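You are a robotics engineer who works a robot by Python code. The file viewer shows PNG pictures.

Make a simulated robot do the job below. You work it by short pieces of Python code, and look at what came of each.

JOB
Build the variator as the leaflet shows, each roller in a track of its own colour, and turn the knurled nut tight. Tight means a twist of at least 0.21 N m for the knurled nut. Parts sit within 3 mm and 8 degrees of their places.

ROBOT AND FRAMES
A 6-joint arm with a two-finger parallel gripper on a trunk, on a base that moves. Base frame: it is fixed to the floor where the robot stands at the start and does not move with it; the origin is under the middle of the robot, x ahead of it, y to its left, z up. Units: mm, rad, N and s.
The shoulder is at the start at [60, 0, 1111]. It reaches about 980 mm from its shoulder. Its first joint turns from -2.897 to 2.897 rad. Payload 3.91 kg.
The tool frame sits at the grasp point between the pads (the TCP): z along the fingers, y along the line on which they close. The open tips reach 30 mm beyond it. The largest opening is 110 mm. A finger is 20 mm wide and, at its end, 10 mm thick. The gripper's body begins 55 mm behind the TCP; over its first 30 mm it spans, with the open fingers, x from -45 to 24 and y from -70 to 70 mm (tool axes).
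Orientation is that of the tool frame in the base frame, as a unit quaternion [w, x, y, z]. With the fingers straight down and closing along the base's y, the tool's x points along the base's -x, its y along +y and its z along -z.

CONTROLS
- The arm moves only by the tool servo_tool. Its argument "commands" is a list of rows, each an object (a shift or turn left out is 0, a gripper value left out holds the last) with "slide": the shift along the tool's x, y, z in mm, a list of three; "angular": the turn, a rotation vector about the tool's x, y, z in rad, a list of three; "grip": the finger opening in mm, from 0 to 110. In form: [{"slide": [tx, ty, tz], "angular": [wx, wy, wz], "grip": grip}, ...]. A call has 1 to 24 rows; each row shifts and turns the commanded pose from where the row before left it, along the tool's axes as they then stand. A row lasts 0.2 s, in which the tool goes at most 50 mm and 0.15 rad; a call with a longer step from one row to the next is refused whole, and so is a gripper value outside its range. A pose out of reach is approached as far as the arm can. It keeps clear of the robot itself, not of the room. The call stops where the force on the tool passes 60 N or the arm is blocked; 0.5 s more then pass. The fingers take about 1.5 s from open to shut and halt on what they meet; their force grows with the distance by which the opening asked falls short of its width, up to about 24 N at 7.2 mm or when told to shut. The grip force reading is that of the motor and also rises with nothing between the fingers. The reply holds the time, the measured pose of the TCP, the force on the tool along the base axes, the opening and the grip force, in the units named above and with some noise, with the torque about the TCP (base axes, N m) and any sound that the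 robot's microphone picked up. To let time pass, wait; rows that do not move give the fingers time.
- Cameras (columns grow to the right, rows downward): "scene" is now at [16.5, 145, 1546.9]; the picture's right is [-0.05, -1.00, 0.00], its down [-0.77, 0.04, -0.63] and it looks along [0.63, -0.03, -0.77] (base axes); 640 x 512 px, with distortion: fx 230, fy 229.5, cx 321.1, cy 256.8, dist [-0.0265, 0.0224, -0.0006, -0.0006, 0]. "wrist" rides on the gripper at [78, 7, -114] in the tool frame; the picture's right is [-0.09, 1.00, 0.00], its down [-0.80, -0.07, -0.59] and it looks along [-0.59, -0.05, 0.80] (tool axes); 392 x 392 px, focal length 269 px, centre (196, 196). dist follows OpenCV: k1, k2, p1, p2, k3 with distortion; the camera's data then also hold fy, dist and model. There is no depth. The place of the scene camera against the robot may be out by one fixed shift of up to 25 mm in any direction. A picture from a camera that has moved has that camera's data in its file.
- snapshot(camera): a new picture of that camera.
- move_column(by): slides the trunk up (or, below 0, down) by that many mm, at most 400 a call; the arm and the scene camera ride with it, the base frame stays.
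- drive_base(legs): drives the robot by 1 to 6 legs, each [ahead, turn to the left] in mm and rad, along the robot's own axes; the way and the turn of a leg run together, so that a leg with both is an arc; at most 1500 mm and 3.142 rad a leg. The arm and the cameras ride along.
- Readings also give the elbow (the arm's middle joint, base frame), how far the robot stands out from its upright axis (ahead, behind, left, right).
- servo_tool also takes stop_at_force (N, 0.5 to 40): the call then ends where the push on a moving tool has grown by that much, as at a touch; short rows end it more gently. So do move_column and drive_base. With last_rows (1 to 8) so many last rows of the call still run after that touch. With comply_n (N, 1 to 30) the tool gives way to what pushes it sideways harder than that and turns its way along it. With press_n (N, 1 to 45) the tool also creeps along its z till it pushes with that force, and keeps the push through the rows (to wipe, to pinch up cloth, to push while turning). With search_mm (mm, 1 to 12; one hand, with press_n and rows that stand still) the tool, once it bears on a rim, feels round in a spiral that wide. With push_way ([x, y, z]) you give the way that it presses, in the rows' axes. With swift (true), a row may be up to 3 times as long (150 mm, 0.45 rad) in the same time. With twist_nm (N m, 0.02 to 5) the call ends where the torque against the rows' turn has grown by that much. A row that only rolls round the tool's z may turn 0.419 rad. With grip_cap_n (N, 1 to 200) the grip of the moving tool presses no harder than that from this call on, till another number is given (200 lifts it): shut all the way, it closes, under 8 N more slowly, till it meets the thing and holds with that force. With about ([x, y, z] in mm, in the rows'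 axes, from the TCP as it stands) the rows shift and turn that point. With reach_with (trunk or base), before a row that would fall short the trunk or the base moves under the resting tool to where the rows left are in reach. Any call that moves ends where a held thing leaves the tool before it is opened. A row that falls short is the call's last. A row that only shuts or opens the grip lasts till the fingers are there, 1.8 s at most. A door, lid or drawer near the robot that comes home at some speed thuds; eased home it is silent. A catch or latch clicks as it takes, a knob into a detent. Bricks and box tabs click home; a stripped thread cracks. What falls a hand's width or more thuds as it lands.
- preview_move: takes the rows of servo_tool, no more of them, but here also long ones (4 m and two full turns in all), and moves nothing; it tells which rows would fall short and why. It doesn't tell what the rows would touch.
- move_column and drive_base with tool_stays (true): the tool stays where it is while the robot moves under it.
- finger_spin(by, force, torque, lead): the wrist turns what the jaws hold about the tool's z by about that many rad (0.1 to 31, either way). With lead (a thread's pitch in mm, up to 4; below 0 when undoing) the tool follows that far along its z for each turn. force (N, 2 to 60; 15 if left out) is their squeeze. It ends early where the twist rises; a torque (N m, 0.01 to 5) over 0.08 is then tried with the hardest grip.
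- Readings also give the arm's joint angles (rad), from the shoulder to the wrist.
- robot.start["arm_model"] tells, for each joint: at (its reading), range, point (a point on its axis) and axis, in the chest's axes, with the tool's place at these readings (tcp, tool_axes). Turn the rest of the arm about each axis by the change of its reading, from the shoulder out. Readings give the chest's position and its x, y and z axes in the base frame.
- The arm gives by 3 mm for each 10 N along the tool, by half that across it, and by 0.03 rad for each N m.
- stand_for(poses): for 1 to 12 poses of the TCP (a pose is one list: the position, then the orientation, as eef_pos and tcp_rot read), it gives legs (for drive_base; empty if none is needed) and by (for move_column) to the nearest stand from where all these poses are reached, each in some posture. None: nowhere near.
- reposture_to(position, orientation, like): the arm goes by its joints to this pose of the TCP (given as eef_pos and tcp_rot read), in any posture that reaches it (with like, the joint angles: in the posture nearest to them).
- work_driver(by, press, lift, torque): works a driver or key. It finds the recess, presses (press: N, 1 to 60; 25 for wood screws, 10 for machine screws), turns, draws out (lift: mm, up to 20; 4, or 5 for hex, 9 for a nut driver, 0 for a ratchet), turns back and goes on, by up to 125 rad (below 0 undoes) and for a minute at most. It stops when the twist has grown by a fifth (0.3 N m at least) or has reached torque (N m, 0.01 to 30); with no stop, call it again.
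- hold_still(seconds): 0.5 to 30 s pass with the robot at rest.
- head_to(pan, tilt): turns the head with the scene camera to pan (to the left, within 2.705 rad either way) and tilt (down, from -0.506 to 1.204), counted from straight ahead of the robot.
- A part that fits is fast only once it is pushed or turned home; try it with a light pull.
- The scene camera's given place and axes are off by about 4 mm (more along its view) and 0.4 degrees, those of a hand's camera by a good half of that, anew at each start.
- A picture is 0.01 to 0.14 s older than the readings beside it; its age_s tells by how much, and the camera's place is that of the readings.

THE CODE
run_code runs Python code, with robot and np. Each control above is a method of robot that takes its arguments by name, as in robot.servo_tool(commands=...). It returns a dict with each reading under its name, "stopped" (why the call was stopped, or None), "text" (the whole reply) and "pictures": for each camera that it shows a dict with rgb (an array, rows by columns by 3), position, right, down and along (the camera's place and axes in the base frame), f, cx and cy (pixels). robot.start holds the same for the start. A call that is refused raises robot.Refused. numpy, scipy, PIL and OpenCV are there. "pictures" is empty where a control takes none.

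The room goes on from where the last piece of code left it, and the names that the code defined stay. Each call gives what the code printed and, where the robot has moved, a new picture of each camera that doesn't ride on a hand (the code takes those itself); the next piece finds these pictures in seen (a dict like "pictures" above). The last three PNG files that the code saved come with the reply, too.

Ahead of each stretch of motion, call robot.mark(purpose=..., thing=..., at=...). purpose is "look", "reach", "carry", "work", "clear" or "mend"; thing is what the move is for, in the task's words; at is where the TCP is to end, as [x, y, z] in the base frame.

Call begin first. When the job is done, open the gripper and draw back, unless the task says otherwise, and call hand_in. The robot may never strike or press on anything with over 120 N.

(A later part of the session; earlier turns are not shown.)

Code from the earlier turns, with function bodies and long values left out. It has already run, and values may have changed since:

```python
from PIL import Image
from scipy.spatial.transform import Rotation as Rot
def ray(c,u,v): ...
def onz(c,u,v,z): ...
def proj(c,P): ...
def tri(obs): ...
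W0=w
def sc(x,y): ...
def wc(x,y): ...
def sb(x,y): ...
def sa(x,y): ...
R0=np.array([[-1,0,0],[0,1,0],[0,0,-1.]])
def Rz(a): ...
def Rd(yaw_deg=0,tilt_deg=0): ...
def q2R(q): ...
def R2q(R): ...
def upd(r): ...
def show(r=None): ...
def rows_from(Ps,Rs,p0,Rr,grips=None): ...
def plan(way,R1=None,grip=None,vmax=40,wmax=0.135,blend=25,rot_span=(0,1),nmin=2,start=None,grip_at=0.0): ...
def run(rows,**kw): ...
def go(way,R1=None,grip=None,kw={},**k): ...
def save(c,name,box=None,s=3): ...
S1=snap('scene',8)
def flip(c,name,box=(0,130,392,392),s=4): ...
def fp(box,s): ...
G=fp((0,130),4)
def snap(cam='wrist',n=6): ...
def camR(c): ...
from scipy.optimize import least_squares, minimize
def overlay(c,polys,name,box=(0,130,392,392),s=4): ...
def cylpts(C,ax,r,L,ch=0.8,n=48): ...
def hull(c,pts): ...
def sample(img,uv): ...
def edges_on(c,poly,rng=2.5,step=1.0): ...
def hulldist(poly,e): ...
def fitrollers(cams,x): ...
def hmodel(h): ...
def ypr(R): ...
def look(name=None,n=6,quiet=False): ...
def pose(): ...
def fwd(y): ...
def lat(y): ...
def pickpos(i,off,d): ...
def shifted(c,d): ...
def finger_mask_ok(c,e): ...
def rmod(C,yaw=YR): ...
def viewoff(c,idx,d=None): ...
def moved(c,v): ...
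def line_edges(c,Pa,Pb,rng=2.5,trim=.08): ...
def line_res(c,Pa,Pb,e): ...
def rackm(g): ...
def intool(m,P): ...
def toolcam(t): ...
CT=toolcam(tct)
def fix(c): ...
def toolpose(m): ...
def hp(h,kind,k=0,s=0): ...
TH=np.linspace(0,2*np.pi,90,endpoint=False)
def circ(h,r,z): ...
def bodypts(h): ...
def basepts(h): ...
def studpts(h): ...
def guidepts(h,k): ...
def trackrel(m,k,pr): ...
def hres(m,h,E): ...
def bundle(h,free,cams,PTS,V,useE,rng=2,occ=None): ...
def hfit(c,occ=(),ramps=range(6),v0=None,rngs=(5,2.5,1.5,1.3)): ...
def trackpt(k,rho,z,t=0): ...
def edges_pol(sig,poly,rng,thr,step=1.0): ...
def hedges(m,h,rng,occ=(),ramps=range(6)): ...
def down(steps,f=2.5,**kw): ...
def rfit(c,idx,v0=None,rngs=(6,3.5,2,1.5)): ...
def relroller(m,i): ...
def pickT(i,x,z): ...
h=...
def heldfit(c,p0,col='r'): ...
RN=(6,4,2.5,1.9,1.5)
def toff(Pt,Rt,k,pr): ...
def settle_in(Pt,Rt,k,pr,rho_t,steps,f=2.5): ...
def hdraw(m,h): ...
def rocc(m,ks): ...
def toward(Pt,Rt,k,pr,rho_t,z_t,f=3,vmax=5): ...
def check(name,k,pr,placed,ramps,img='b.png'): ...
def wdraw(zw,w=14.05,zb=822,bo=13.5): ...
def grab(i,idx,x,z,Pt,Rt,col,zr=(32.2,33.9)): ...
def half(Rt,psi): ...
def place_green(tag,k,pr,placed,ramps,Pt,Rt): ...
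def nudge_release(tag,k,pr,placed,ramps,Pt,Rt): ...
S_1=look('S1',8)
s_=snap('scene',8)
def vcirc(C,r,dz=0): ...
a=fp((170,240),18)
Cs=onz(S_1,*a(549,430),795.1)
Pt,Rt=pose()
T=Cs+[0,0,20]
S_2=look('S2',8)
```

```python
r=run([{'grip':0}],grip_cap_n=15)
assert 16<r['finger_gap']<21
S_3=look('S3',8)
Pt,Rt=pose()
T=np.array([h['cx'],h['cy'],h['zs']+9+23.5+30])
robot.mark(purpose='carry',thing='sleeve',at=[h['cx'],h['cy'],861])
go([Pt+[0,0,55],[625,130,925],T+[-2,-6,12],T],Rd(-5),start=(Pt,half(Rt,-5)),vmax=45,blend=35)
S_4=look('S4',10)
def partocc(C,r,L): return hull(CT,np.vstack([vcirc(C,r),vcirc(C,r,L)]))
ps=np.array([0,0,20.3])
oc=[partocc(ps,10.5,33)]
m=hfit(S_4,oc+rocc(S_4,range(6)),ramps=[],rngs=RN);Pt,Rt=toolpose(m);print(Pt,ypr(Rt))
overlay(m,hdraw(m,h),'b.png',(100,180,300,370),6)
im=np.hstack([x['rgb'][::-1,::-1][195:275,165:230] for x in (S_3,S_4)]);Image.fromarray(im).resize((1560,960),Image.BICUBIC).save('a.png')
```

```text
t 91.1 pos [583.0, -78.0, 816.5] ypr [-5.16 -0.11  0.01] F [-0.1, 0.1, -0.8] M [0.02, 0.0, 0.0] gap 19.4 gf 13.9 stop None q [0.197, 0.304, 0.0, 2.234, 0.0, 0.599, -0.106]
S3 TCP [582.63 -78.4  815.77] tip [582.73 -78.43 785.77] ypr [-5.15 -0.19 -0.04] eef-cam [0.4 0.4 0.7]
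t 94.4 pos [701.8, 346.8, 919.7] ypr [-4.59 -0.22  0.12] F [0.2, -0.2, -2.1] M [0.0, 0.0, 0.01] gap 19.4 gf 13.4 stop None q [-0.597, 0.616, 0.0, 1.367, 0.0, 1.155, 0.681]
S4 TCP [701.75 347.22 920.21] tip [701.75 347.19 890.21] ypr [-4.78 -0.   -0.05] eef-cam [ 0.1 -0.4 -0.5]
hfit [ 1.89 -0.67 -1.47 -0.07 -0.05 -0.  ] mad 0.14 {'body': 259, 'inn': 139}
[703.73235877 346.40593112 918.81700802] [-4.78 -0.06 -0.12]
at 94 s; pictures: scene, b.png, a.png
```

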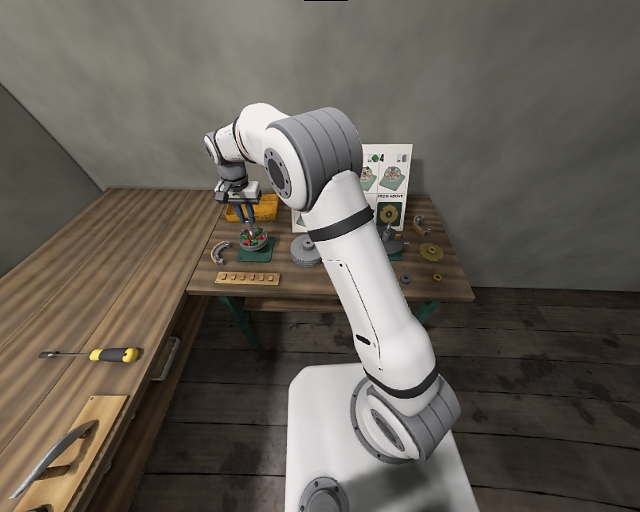

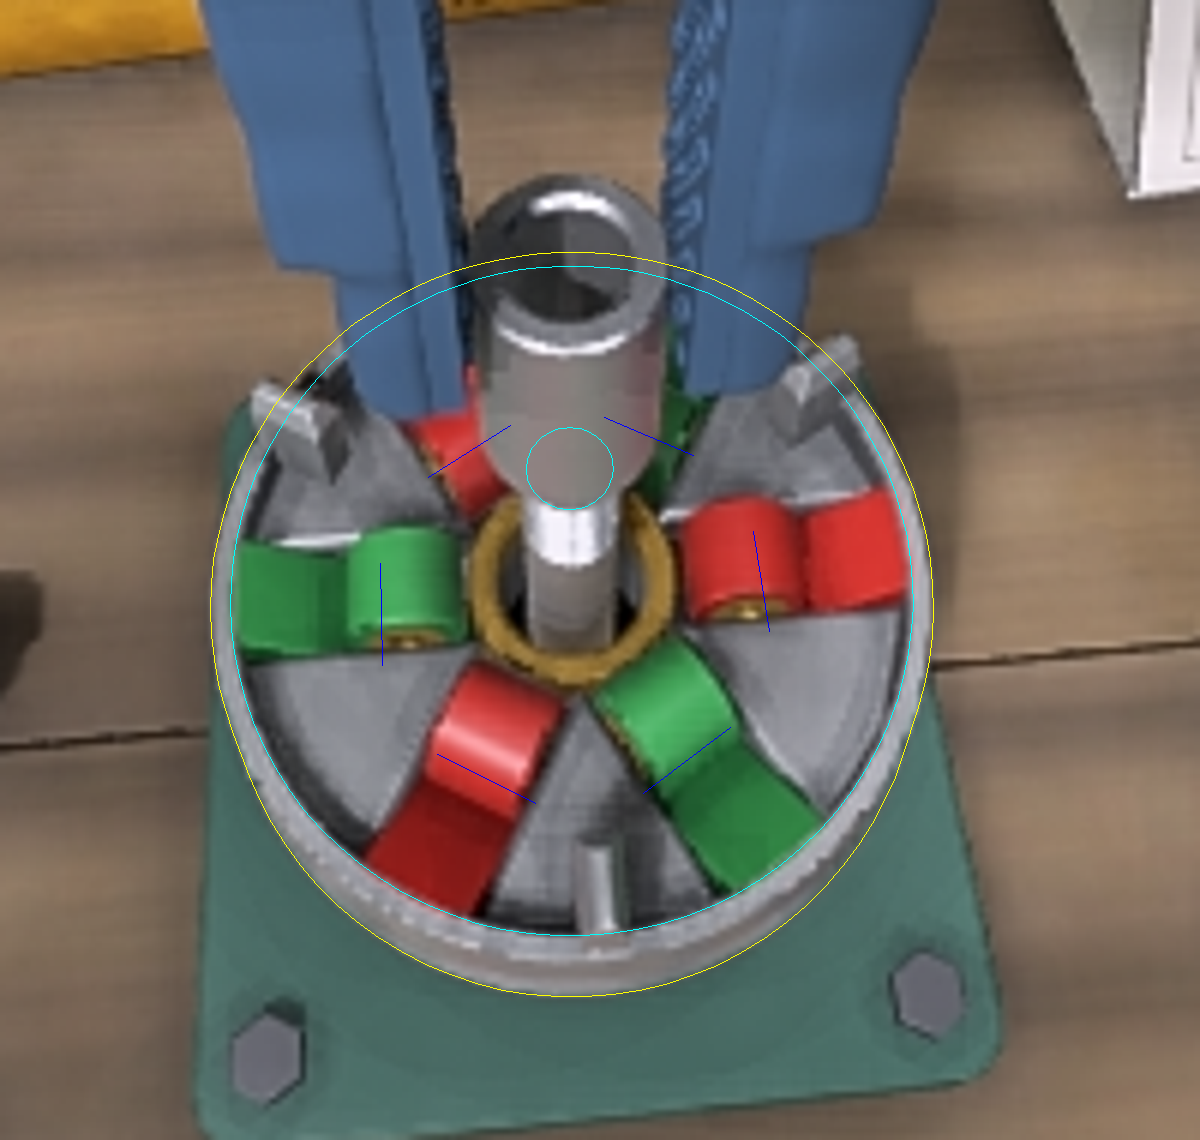

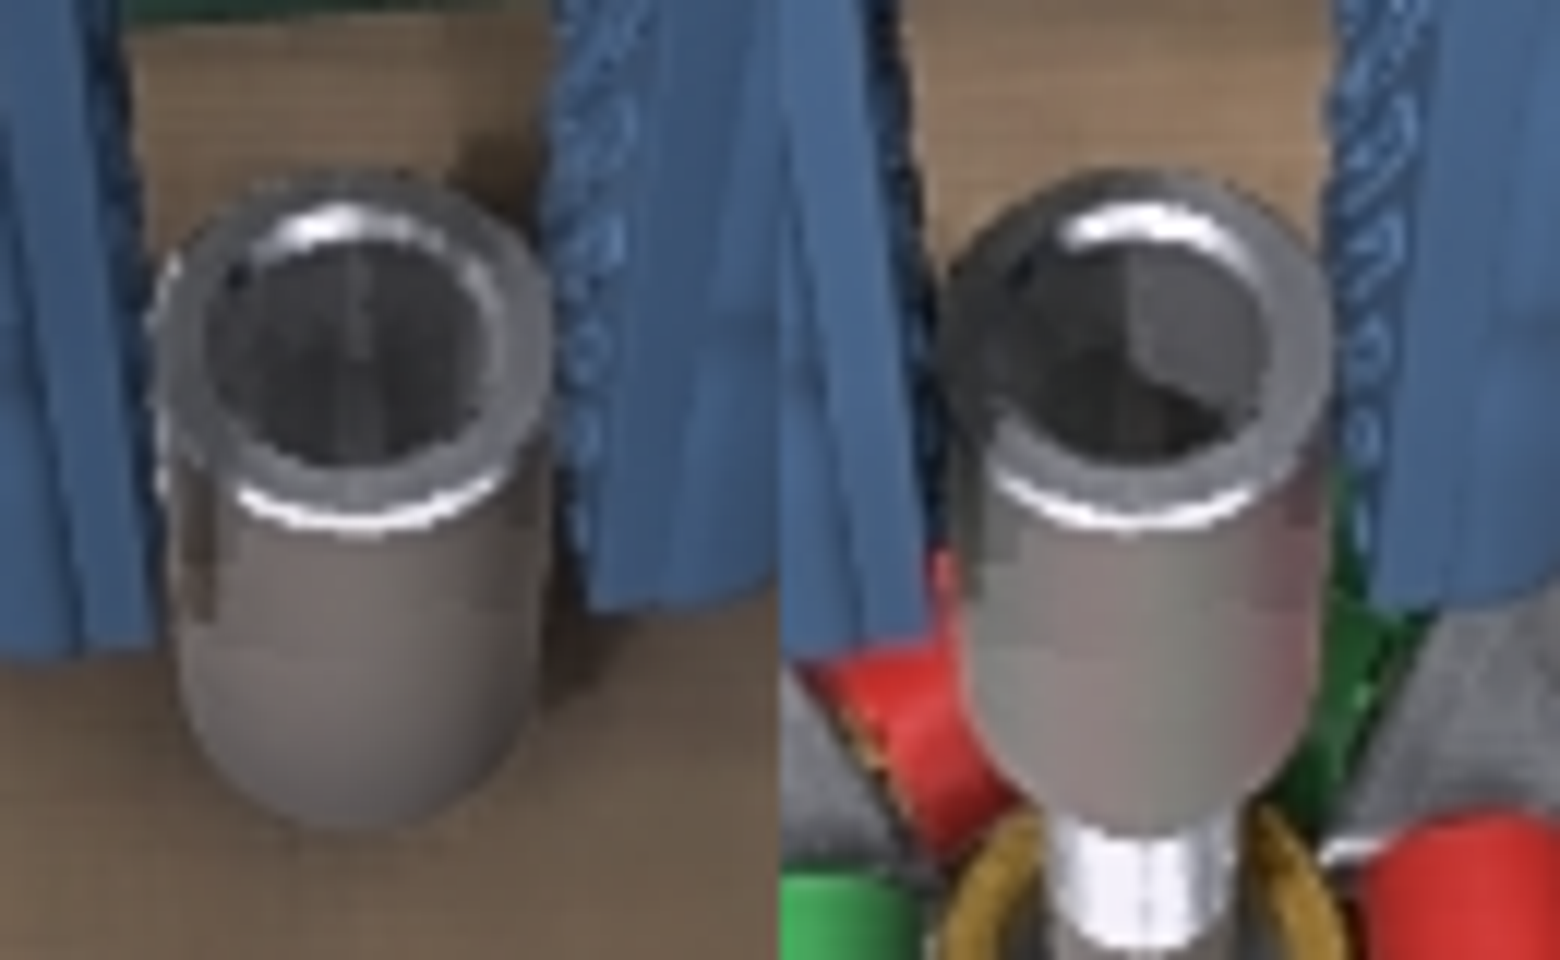

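```python
def ontool(u,v,z):
    o,d=ray(CT,u,v);return o+d*(z-o[2])/d[2]
a=fp((165,195),12)
top=ontool(*a(1137-780,346),20.5);print('top',top,'width',np.linalg.norm(ontool(*a(940-780,350),21)-ontool(*a(1335-780,340),21)))
for L in (32,33,34): print(L,ontool(*a(1140-780,835),20.5+L-.4))
ps=np.array([top[0],0,53.5])
B_=Pt+Rt@ps;d=np.array([h['cx'],h['cy'],h['zs']+2.5])-B_;print('delta',d)
go([Pt+d*[1,1,.5],Pt+d],None,start=(Pt,Rt),vmax=4,blend=3,kw=dict(stop_at_force=4))
S_5=look('S5',8);m=hfit(S_5,oc+rocc(S_5,range(6)),ramps=[],rngs=RN);Pt,Rt=toolpose(m)
B_=Pt+Rt@ps;print('bottom-stud',B_-[h['cx'],h['cy'],h['zs']])
overlay(m,hdraw(m,h)+[(hull(m,studpts(h)),(255,0,255)),(proj(CT,vcirc(ps,9.6)),(255,255,255))],'b.png',(150,200,240,300),11)
```

```text
top [-0.36475546 -0.09457762 20.5       ] width 18.838740233923353
32 [10.97232819  1.06663749 52.1       ]
33 [10.5642426   1.04215768 53.1       ]
34 [10.156157    1.01767787 54.1       ]
delta [-2.05160038  0.56927556 -7.05378655]
t 95.1 pos [699.1, 348.9, 914.0] ypr [-4.59 -0.11  0.12] F [-0.7, -0.5, 0.2] M [-0.05, 0.02, 0.01] gap 19.4 gf 13.4 stop None q [-0.602, 0.618, 0.0, 1.382, 0.0, 1.138, 0.686]
S5 TCP [700.04 348.23 911.91] tip [700.04 348.21 881.91] ypr [-4.78 -0.   -0.04] eef-cam [-0.9  0.7  2.1]
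hfit [ 0.62 -0.09 -0.27 -0.09 -0.04 -0.  ] mad 0.13 {'body': 261, 'inn': 141}
bottom-stud [-0.94912266  0.98019904  2.44504621]
at 95 s; pictures: scene, b.png
```

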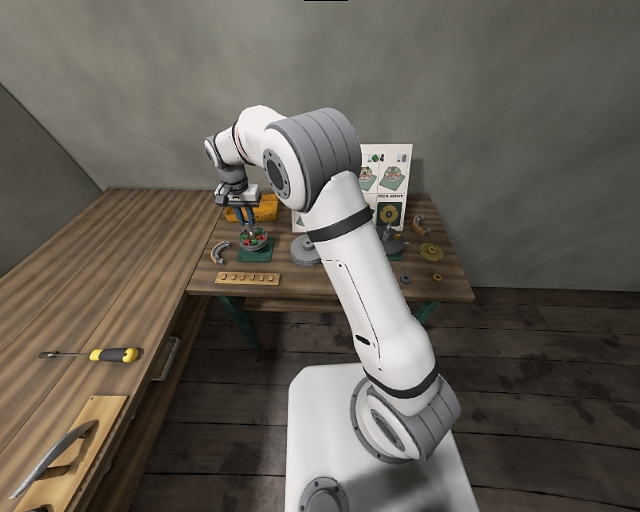

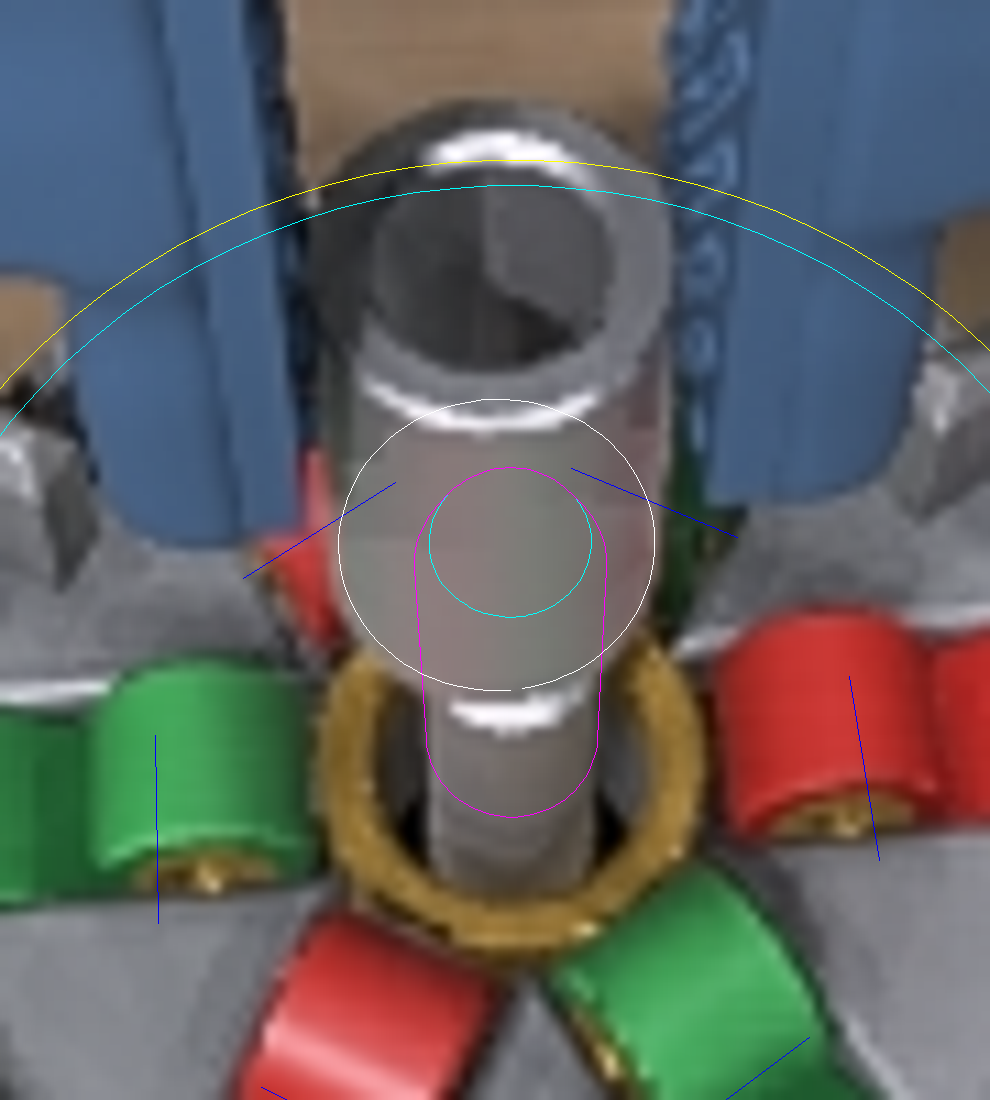

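```python
d=Rt.T@np.array([0.7,-0.9,0])
rows=[{'slide':[float(d[0]),float(d[1]),0.2]}]+[{'slide':[0,0,s]} for s in (1,1.2,1.5,1.5,2,2.5,3,3)]
r=run(rows,stop_at_force=4)
S_6=look('S6',8);m=hfit(S_6,oc+rocc(S_6,range(6)),ramps=[],rngs=RN);Pt,Rt=toolpose(m)
B_=Pt+Rt@ps;print('bottom-stud',B_-[h['cx'],h['cy'],h['zs']])
overlay(m,hdraw(m,h)+[(hull(m,studpts(h)),(255,0,255)),(proj(CT,vcirc(ps,9.6)),(255,255,255))],'b.png',(150,200,240,300),11)
```

```text
t 97.4 pos [699.4, 347.1, 896.8] ypr [-4.59 -0.11  0.12] F [0.2, 0.9, -0.6] M [-0.01, 0.03, 0.0] gap 19.3 gf 13.4 stop None q [-0.6, 0.632, 0.0, 1.407, 0.0, 1.101, 0.682]
S6 TCP [700.91 347.03 896.51] tip [700.96 347.03 866.51] ypr [-4.77 -0.08  0.  ] eef-cam [-1.5  0.1  0.3]
hfit [-0.18 -0.4  -0.99 -0.11 -0.03  0.  ] mad 0.14 {'body': 308, 'inn': 149}
bottom-stud [ -0.82589993  -0.54593099 -13.67546635]
at 97 s; pictures: scene, b.png
```

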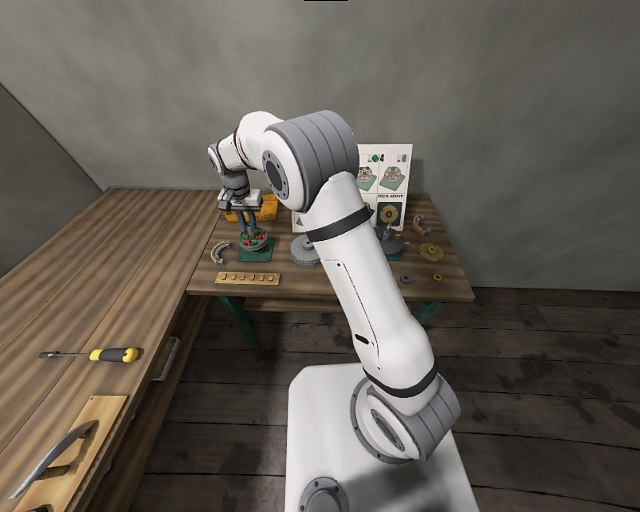

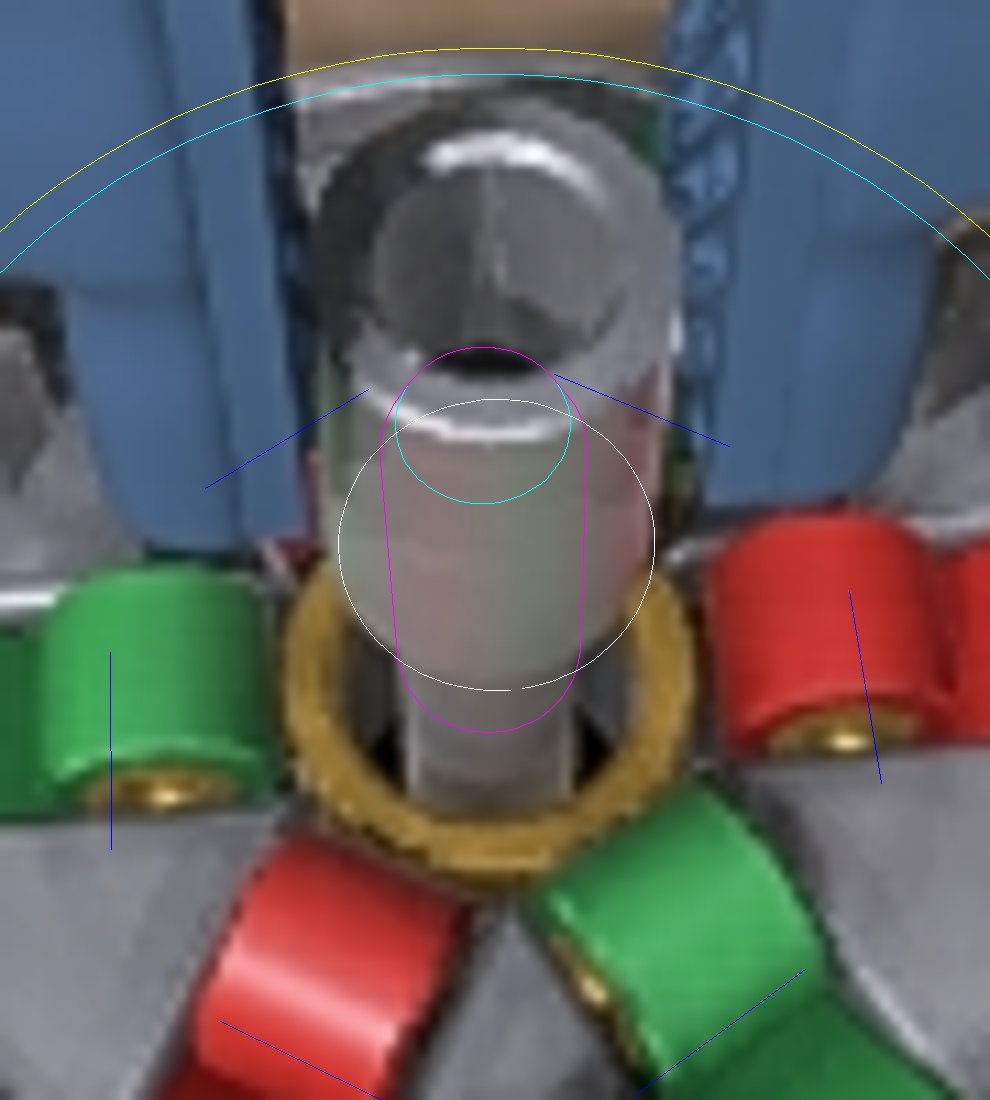

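```python
d=Rt.T@np.array([0.6,0.45,0])
rows=[{'slide':[float(d[0]),float(d[1]),3]}]+[{'slide':[0,0,s]} for s in (5,5,4,3,3,3,3,2.5,2,1.3)]
r=run(rows,stop_at_force=5)
S_7=look('S7',8);m=hfit(S_7,oc+rocc(S_7,range(6)),ramps=[],rngs=RN);Pt,Rt=toolpose(m)
print('tip',Pt+Rt@[0,0,30],'bottom',Pt+Rt@ps)
overlay(m,hdraw(m,h),'b.png',(100,150,300,330),6)
```

```text
t 100.0 pos [699.0, 346.5, 861.1] ypr [-4.59 -0.34  0.13] F [2.8, 0.3, -0.7] M [-0.01, -0.07, 0.0] gap 18.8 gf 13.4 stop None q [-0.6, 0.668, 0.0, 1.443, -0.002, 1.026, 0.684]
S7 TCP [699.01 346.86 861.02] tip [699.13 346.84 831.02] ypr [-4.75 -0.23 -0.03] eef-cam [-0.  -0.4  0.1]
hfit [ 2.29  0.31  0.47 -0.08  0.02  0.  ] mad 0.11 {'body': 360, 'inn': 175}
tip [701.37192804 346.95446977 831.48357034] bottom [701.82195279 346.87047532 807.98519871]
at 100 s; pictures: scene, b.png
```

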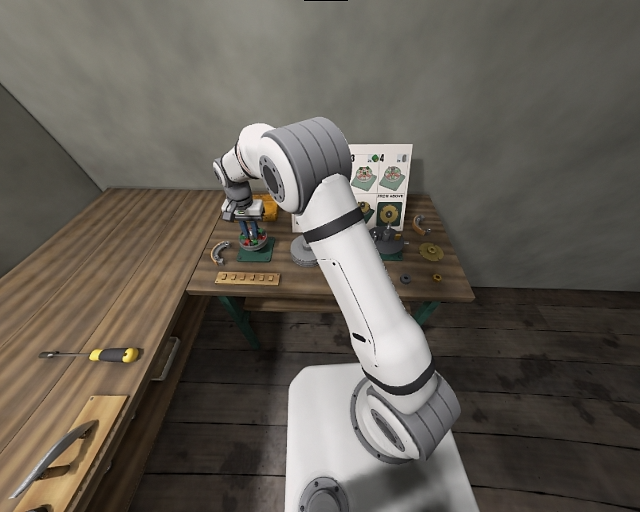

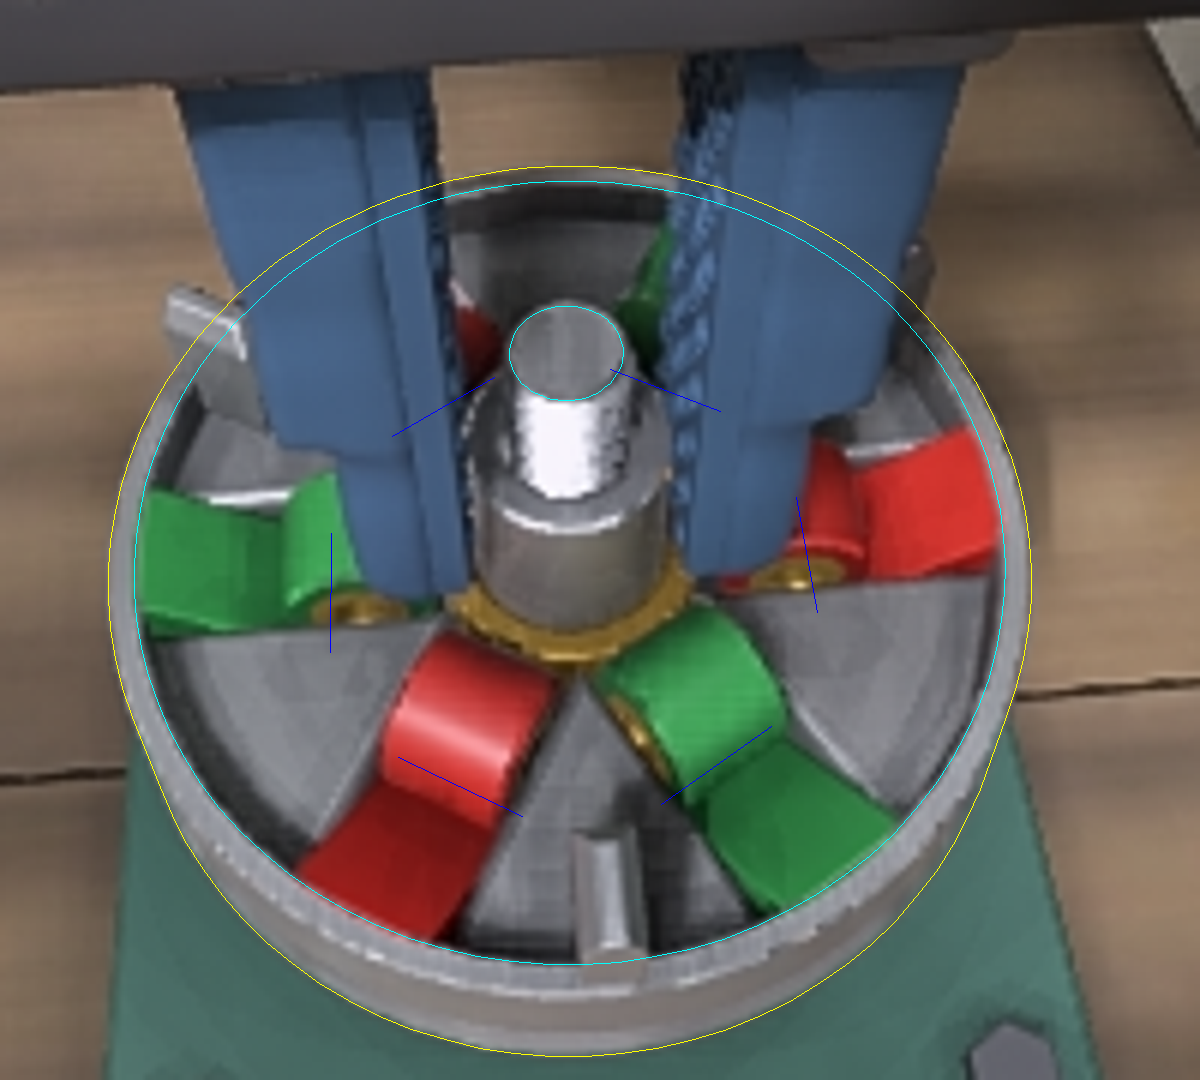

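```python
robot.mark(purpose='clear',thing='sleeve',at=(Pt+[0,0,40]).tolist())
r=run([{'grip':30}]);print([l for l in r['text'].split('\n') if 'sound' in l or 'hear' in l])
S_8=look('S8',8);m=hfit(S_8,rocc(S_8,range(6)),ramps=[],rngs=RN);Pt,Rt=toolpose(m)
overlay(m,[(circ(h,9.5,z),c_) for z,c_ in ((829,(255,255,0)),(833,(0,255,255)))],'b.png',(150,190,245,285),11)
```

```text
t 100.5 pos [697.2, 348.0, 861.3] ypr [-4.59 -0.34  0.13] F [-0.2, -0.3, -0.6] M [-0.01, 0.01, -0.01] gap 30.0 gf 0.0 stop None q [-0.602, 0.667, 0.0, 1.445, -0.003, 1.025, 0.686]
[]
S8 TCP [699.47 348.07 860.2 ] tip [699.58 348.03 830.2 ] ypr [-4.73 -0.21 -0.05] eef-cam [-2.3 -0.1  1.1]
hfit [ 0.68 -0.6   0.74 -0.1  -0.01 -0.  ] mad 0.12 {'body': 376, 'inn': 172}
at 101 s; pictures: scene, b.png
```

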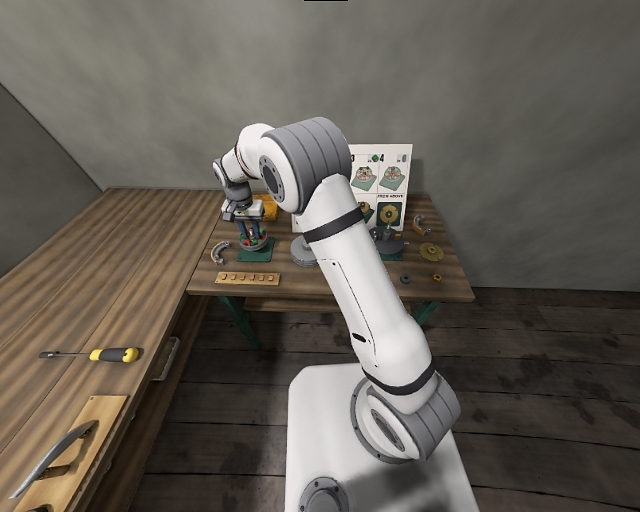

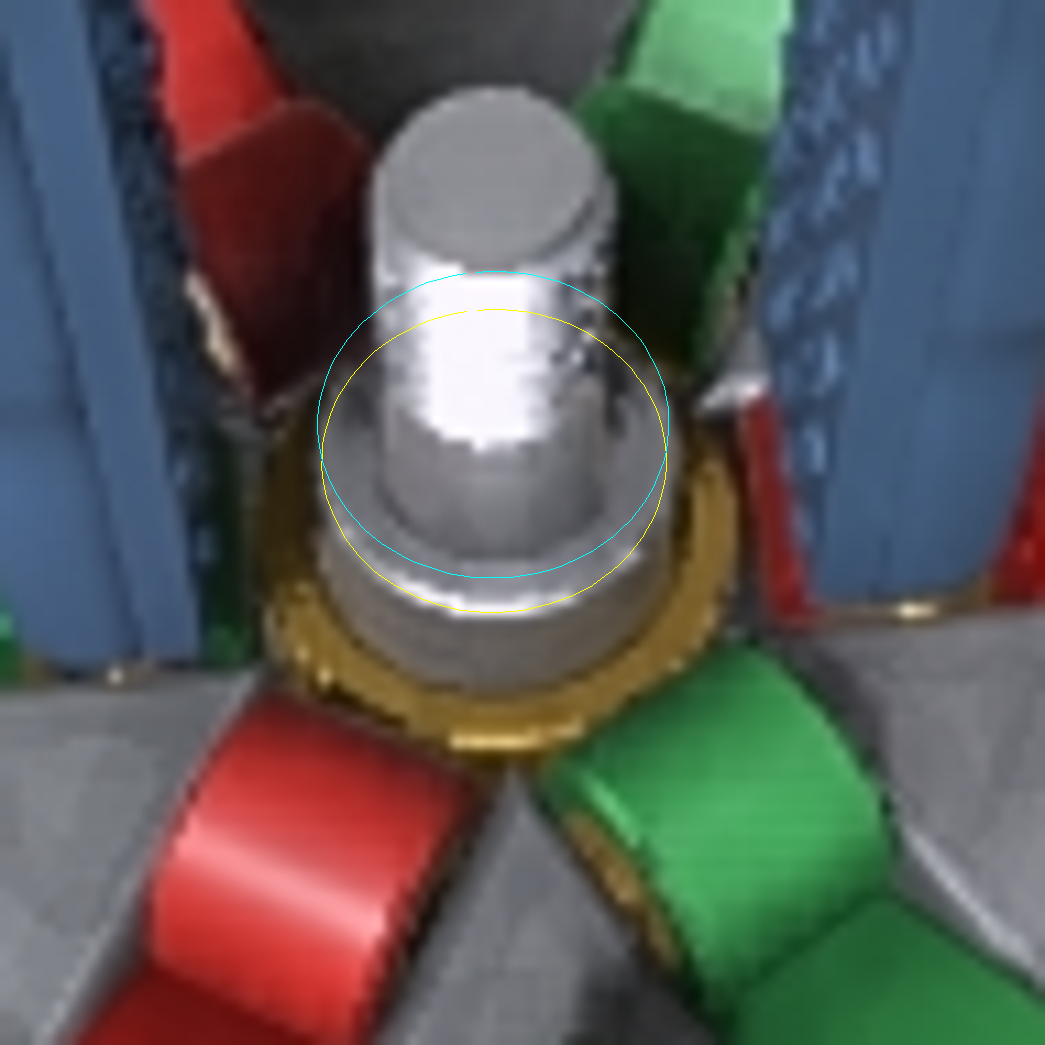

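```python
b=lambda x,y:(140+x/9,95+y/9)
Cp=onz(W0,*b(272,752),775);print(Cp)
for x,y in [(185,600),(440,735),(192,848)]:
    P=onz(W0,*b(x,y),765);print(P.round(1),np.degrees(np.arctan2(*(P-Cp)[[1,0]])).round(1),np.linalg.norm((P-Cp)[:2]).round(1))
Cp1=onz(S_1,*G(1474,171),775)
for x,y in [(1472,108),(1308,205)]:
    P=onz(S_1,*G(x,y),765);print(P.round(1),np.degrees(np.arctan2(*(P-Cp1)[[1,0]])).round(1))
print(Cp1,np.linalg.norm(onz(W0,*b(203,752),775)-onz(W0,*b(343,752),775)))
```

```text
[ 655.08301926 -269.22853644  775.        ]
[ 621.5 -283.8  765. ] -156.6 36.6
[ 660.4 -233.   765. ] 81.6 36.6
[ 685.7 -292.9  765. ] -37.8 38.7
[ 685.7 -293.6  765. ] -37.7
[ 660.7 -231.2  765. ] 83.9
[ 656.51136354 -271.03878604  775.        ] 30.55107772931916
at 101 s; pictures: none, as the robot has not moved
```

```python
T=np.array([655.5,-270.7,845.])
robot.mark(purpose='reach',thing='ramp plate',at=[655.5,-270.7,797])
go([Pt+[0,0,62],[625,10,935],T+[-8,35,60],T],Rd(-37.5),grip=46,grip_at=0.1,start=(Pt,half(Rt,-5)),vmax=48,blend=32,rot_span=(0.1,0.9))
L1=look('L1',8);flip(L1,'a.png',(110,180,290,340),8)
```

```text
t 104.7 pos [654.3, -271.6, 842.3] ypr [-37.45   0.36  -0.  ] F [0.3, 0.5, -1.3] M [0.02, -0.02, 0.0] gap 46.1 gf 0.0 stop None q [0.531, 0.524, 0.0, 1.761, 0.0, 0.862, 0.12]
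L1 TCP [ 653.58 -271.58  842.22] tip [ 653.36 -271.5   812.22] ypr [-37.37   0.44  -0.13] eef-cam [ 0.7 -0.   0.1]
at 105 s; pictures: scene, a.png
```

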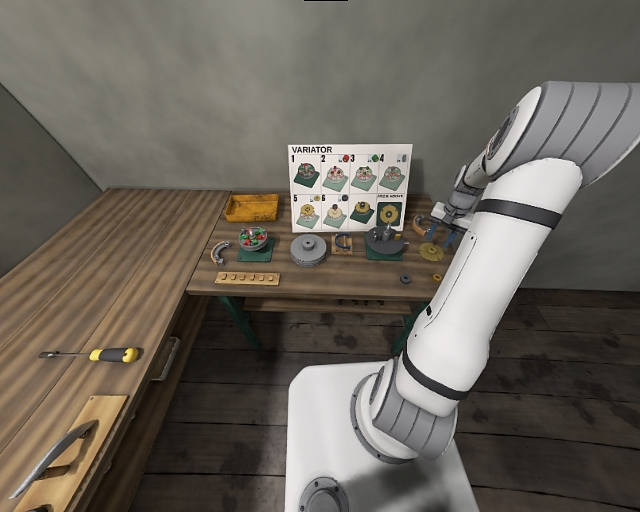

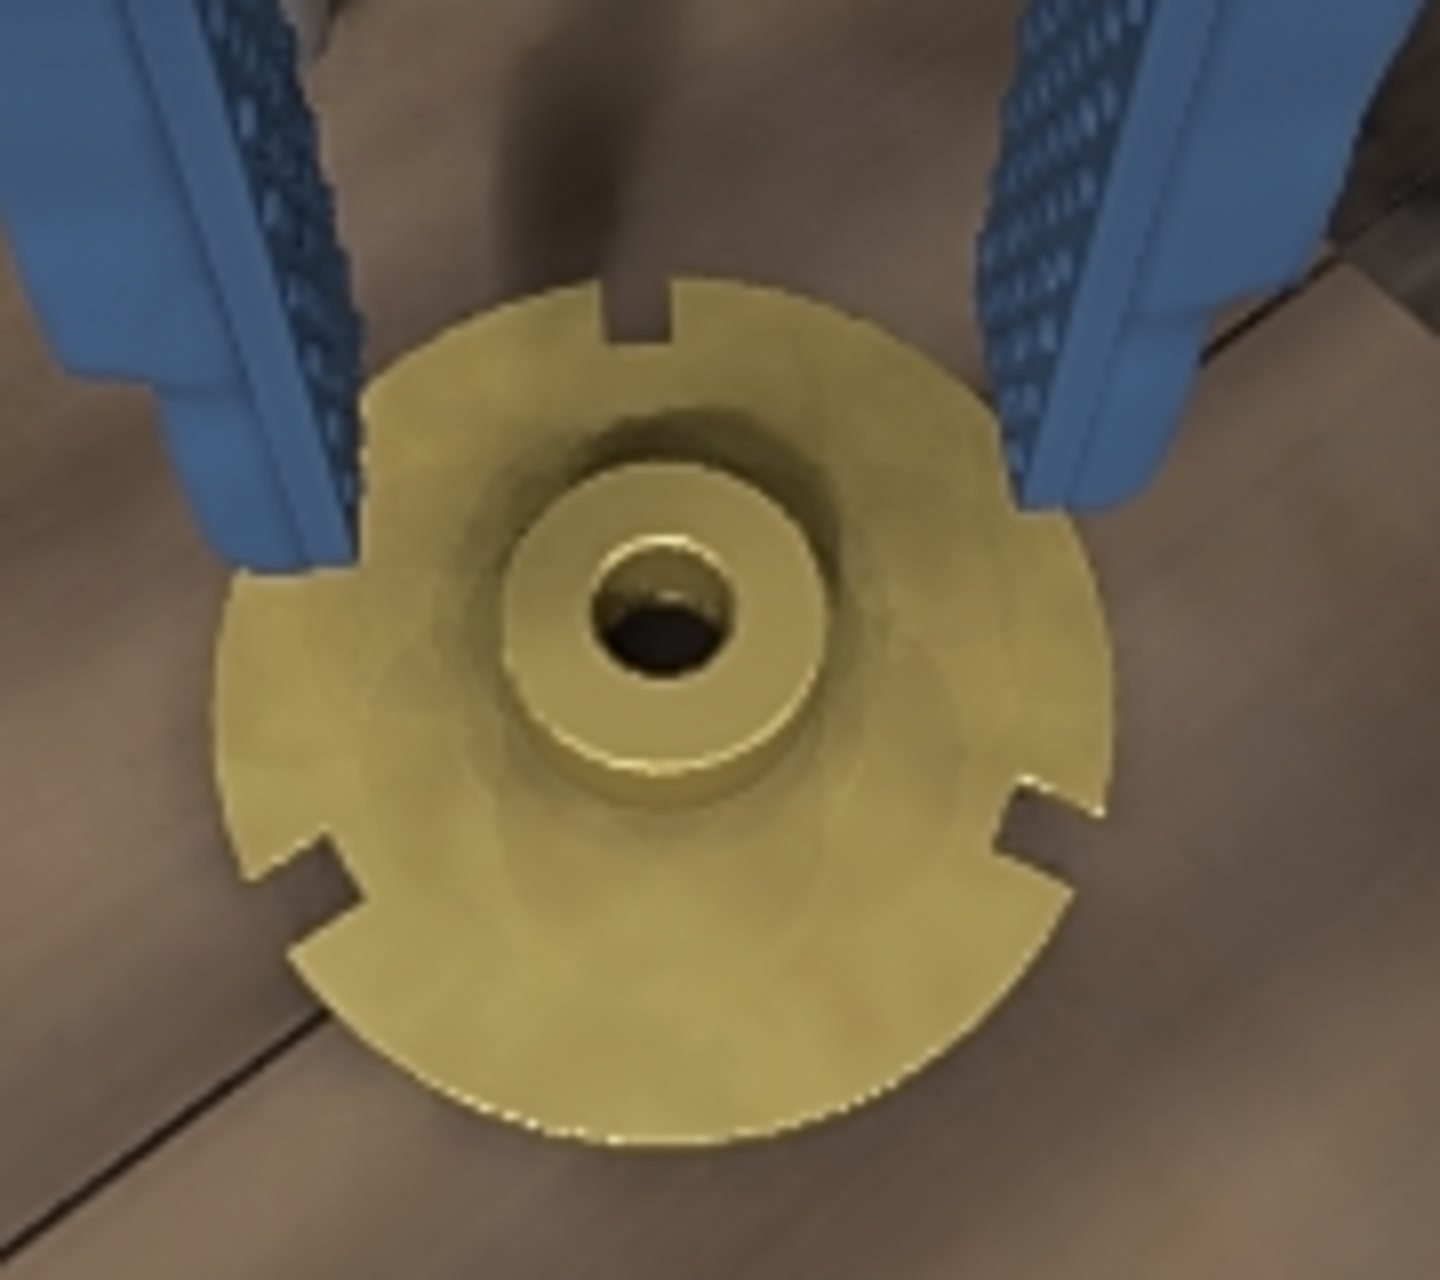

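```python
a=fp((110,180),8)
def ppt(q,kind,k=0,s=0,io=0):
    C=np.array([q[0],q[1],0])
    if kind=='hub': return C+[0,0,q[3]]
    an=q[4]+120*k;r=q[5] if io==0 else np.sqrt(q[6]**2-q[7]**2/4)
    return C+fwd(an)*r+lat(an)*s*q[7]/2+[0,0,q[2]]
obs=[(L1,('hub',),a(664,609)),(L1,('n',0,1,0),a(607,344)),(L1,('n',0,-1,0),a(672,341)),(L1,('n',0,1,1),a(601,279)),(L1,('n',0,-1,1),a(670,276)),
(L1,('n',1,-1,0),a(328,832)),(L1,('n',1,1,0),a(364,901)),(L1,('n',1,-1,1),a(247,883)),(L1,('n',1,1,1),a(288,951)),
(L1,('n',2,1,0),a(1020,779)),(L1,('n',2,-1,0),a(992,850)),(L1,('n',2,1,1),a(1104,815)),(L1,('n',2,-1,1),a(1075,889)),
(S_1,('hub',),G(1474,171)),(W0,('hub',),b(272,752))]
def f(q): return np.concatenate([(proj(c,ppt(q,*k))[0]-uv)*(1 if c is L1 else .5) for c,k,uv in obs])
s=least_squares(f,[655,-271,765,775,-37.5,35,42,7]);q=s.x;print(q.round(2),s.fun.round(1))
print('hub dia',np.linalg.norm(onz(L1,*a(502,618),q[3])-onz(L1,*a(828,612),q[3])),'hole',np.linalg.norm(onz(L1,*a(590,610),q[3])-onz(L1,*a(737,608),q[3])))
for dz in (7,8,9,10,11): print(dz,np.linalg.norm((onz(L1,*a(664,808),q[3]-dz)-q[[0,1,2]])[:2]))
```

```text
[ 655.3  -270.94  764.26  775.28  -37.94   33.84   41.76    7.06] [ 0.2 -0.   0.1 -0.2 -0.4  0.1 -0.1 -0.2  0.  -0.   0.3 -0.1 -0.1  0.2
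 -0.  -0.   0.3 -0.1 -0.   0.1 -0.   0.1  0.2  0.  -0.1  0.2 -0.4 -0.4
 -0.4  0.1]
hub dia 28.91633526047377 hole 13.06119332079816
7 15.431457873019447
8 15.095442344092957
9 14.759438323003215
10 14.42344661399904
11 14.08746809802472
at 105 s; pictures: none, as the robot has not moved
```

```python
Pt,Rt=pose()
T=np.array([q[0],q[1],q[2]+2.4+30])
go([T+[0,0,20],T],half(Rt,-38.5),start=(Pt,Rt),vmax=10,blend=8,kw=dict(stop_at_force=4))
L2=look('L2',8);flip(L2,'a.png',(100,160,300,340),7)
def platepoly(q):
    pts=[]
    for k in range(3):
        pts+=[ppt(q,'n',k,-1,1),ppt(q,'n',k,-1,0),ppt(q,'n',k,1,0),ppt(q,'n',k,1,1)]
        for an in np.linspace(8,112,30): pts.append(np.array([q[0],q[1],q[2]])+fwd(q[4]+120*k+an)*q[6])
    return np.array(pts+pts[:1])
def platefit(c,p0,notches=(0,1,2),rngs=(5,2.5,1.5)):
    # plate pose in the tool frame: x,y,z(disc top),angle,tilt x,tilt y
    img=c['rgb'].astype(float);sig=-np.clip((np.minimum(img[...,0],img[...,1])-img[...,2])/(img.sum(2)+20),0.03,.17)*400
    m=dict(CT);m['rgb']=c['rgb'];q0=np.array([0,0,0,q[3]-q[2],0,q[5],q[6],q[7]])
    def X(p,P):
        M=Rot.from_rotvec(np.radians([p[4],p[5],0])).as_matrix()@R0@Rz(np.radians(p[3]));return np.atleast_2d(P)@M.T+p[:3]
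    circle=vcirc([0,0,0],q[6]);p=np.array(p0,float)
    segs=[(ppt(q0,'n',k,s,0),ppt(q0,'n',k,s,1),k,s) for k in notches for s in (1,-1)]
    for rng in rngs:
        e=edges_pol(sig,hull(m,X(p,circle)),rng,8);e=e[finger_mask_ok(m,e)]
        nuv=proj(m,X(p,np.array([ppt(q0,'n',k,0,1) for k in range(3)])));e=e[np.min(np.linalg.norm(e[:,None]-nuv,axis=2),1)>10]
        es=[]
        for A_,B_,k,s_ in segs:
            uv=proj(m,X(p,[A_+(B_-A_)*.2,A_+(B_-A_)*.8]));t=uv[1]-uv[0];ow=proj(m,X(p,ppt(q0,'n',k,0,0)))[0]-uv[0]
            if ow@[t[1],-t[0]]<0: uv=uv[::-1]
            es.append(edges_pol(sig,uv,min(rng,4),8,.5))
        def f(p): return np.concatenate([hulldist(hull(m,X(p,circle)),e)]+[line_res(m,X(p,A_)[0],X(p,B_)[0],ee) for (A_,B_,k,s_),ee in zip(segs,es)]+[np.tile(p[4:]*.3,20)])
        s=least_squares(f,p,loss='soft_l1',f_scale=.3);p=s.x
    print('plate in tool',p.round(2),'mad',np.median(abs(s.fun)).round(2),len(e),[len(x) for x in es])
    return p,proj(m,X(p,platepoly(q0)))
pp,pl=platefit(L1,[-1,1,78,-0.5,0,0]);print(L1['Rt'].T@(np.array([q[0],q[1],q[2]])-L1['Pt']))
pp,pl=platefit(L2,[0,0,32.4,0,0,0]);overlay(L2,[pl],'a.png',(100,160,300,340),7)
```

```text
t 107.1 pos [654.9, -270.0, 798.2] ypr [-37.81  -0.07   0.15] F [0.4, -1.0, 0.2] M [-0.01, -0.01, 0.05] gap 46.1 gf 0.0 stop None q [0.529, 0.593, 0.0, 1.789, 0.005, 0.757, 0.127]
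L2 TCP [ 655.6  -271.14  797.57] tip [ 655.68 -271.15  767.57] ypr [-37.96  -0.13   0.07] eef-cam [-0.7  1.1  0.6]
plate in tool [-0.05  1.84 74.51 -1.91 -0.73 -0.96] mad 0.15 248 [10, 0, 15, 6, 14, 14]
[-1.57234278  1.7298773  77.94798001]
plate in tool [ 1.15 -0.43 30.94  1.4  -0.61 -0.71] mad 0.17 272 [7, 11, 19, 18, 12, 18]
at 107 s; pictures: scene, a.png
```

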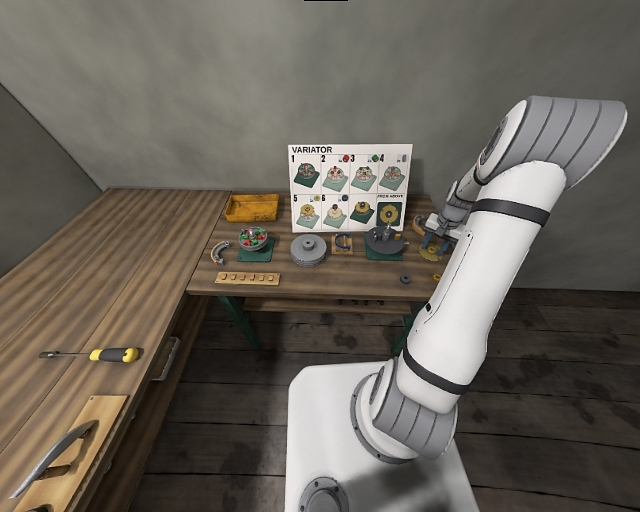

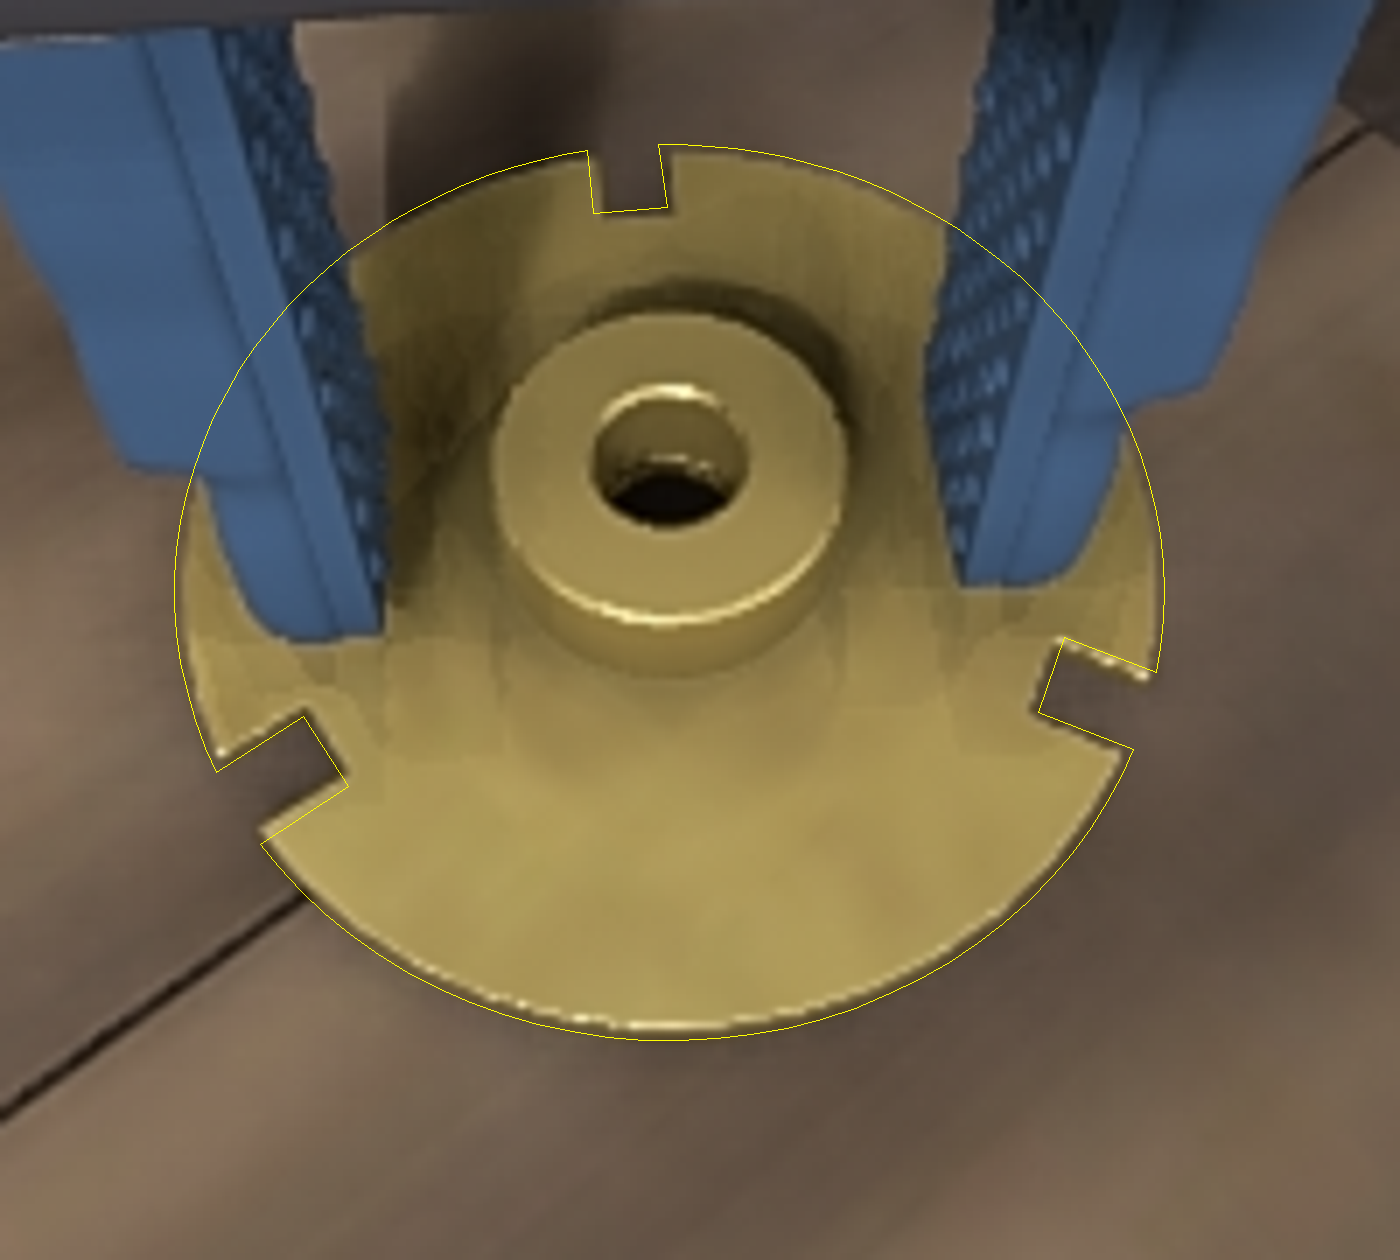

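```python
robot.mark(purpose='reach',thing='ramp plate',at=[655.5,-270.9,797.5])
r=run([{'grip':0}],grip_cap_n=20)
assert 25<r['finger_gap']<30
L3=look('L3',8)
Pt,Rt=pose()
T=np.array([h['cx'],h['cy'],h['zs']+10+6+30])
robot.mark(purpose='carry',thing='ramp plate',at=[h['cx'],h['cy'],865])
go([Pt+[0,0,60],[600,-130,925],[610,60,930],T+[-8,-22,16],T],Rd(-60+h['dl']),start=(Pt,half(Rt,-38)),vmax=45,blend=45,rot_span=(0.12,0.85))
L4=look('L4',10);flip(L4,'a.png',(90,160,310,380),6.5)
flip(L3,'b.png',(100,160,300,340),7)
```

```text
t 108.1 pos [656.2, -269.9, 798.8] ypr [-37.81  -0.07   0.15] F [0.3, 1.2, -0.1] M [0.04, -0.01, -0.01] gap 29.6 gf 17.7 stop None q [0.529, 0.59, 0.0, 1.791, 0.005, 0.757, 0.129]
L3 TCP [ 657.09 -271.24  797.82] tip [ 657.16 -271.23  767.82] ypr [-38.04  -0.1    0.1 ] eef-cam [-0.9  1.3  1. ]
t 112.6 pos [701.6, 349.1, 901.8] ypr [-65.09   0.03   0.25] F [-0.1, 0.4, -1.8] M [-0.03, 0.01, 0.0] gap 29.6 gf 18.7 stop None q [-0.599, 0.635, 0.0, 1.386, -0.002, 1.117, 1.737]
L4 TCP [702.72 346.97 903.05] tip [702.77 346.97 873.05] ypr [-65.14  -0.04   0.08] eef-cam [-1.1  2.1 -1.2]
at 113 s; pictures: scene, a.png, b.png
```

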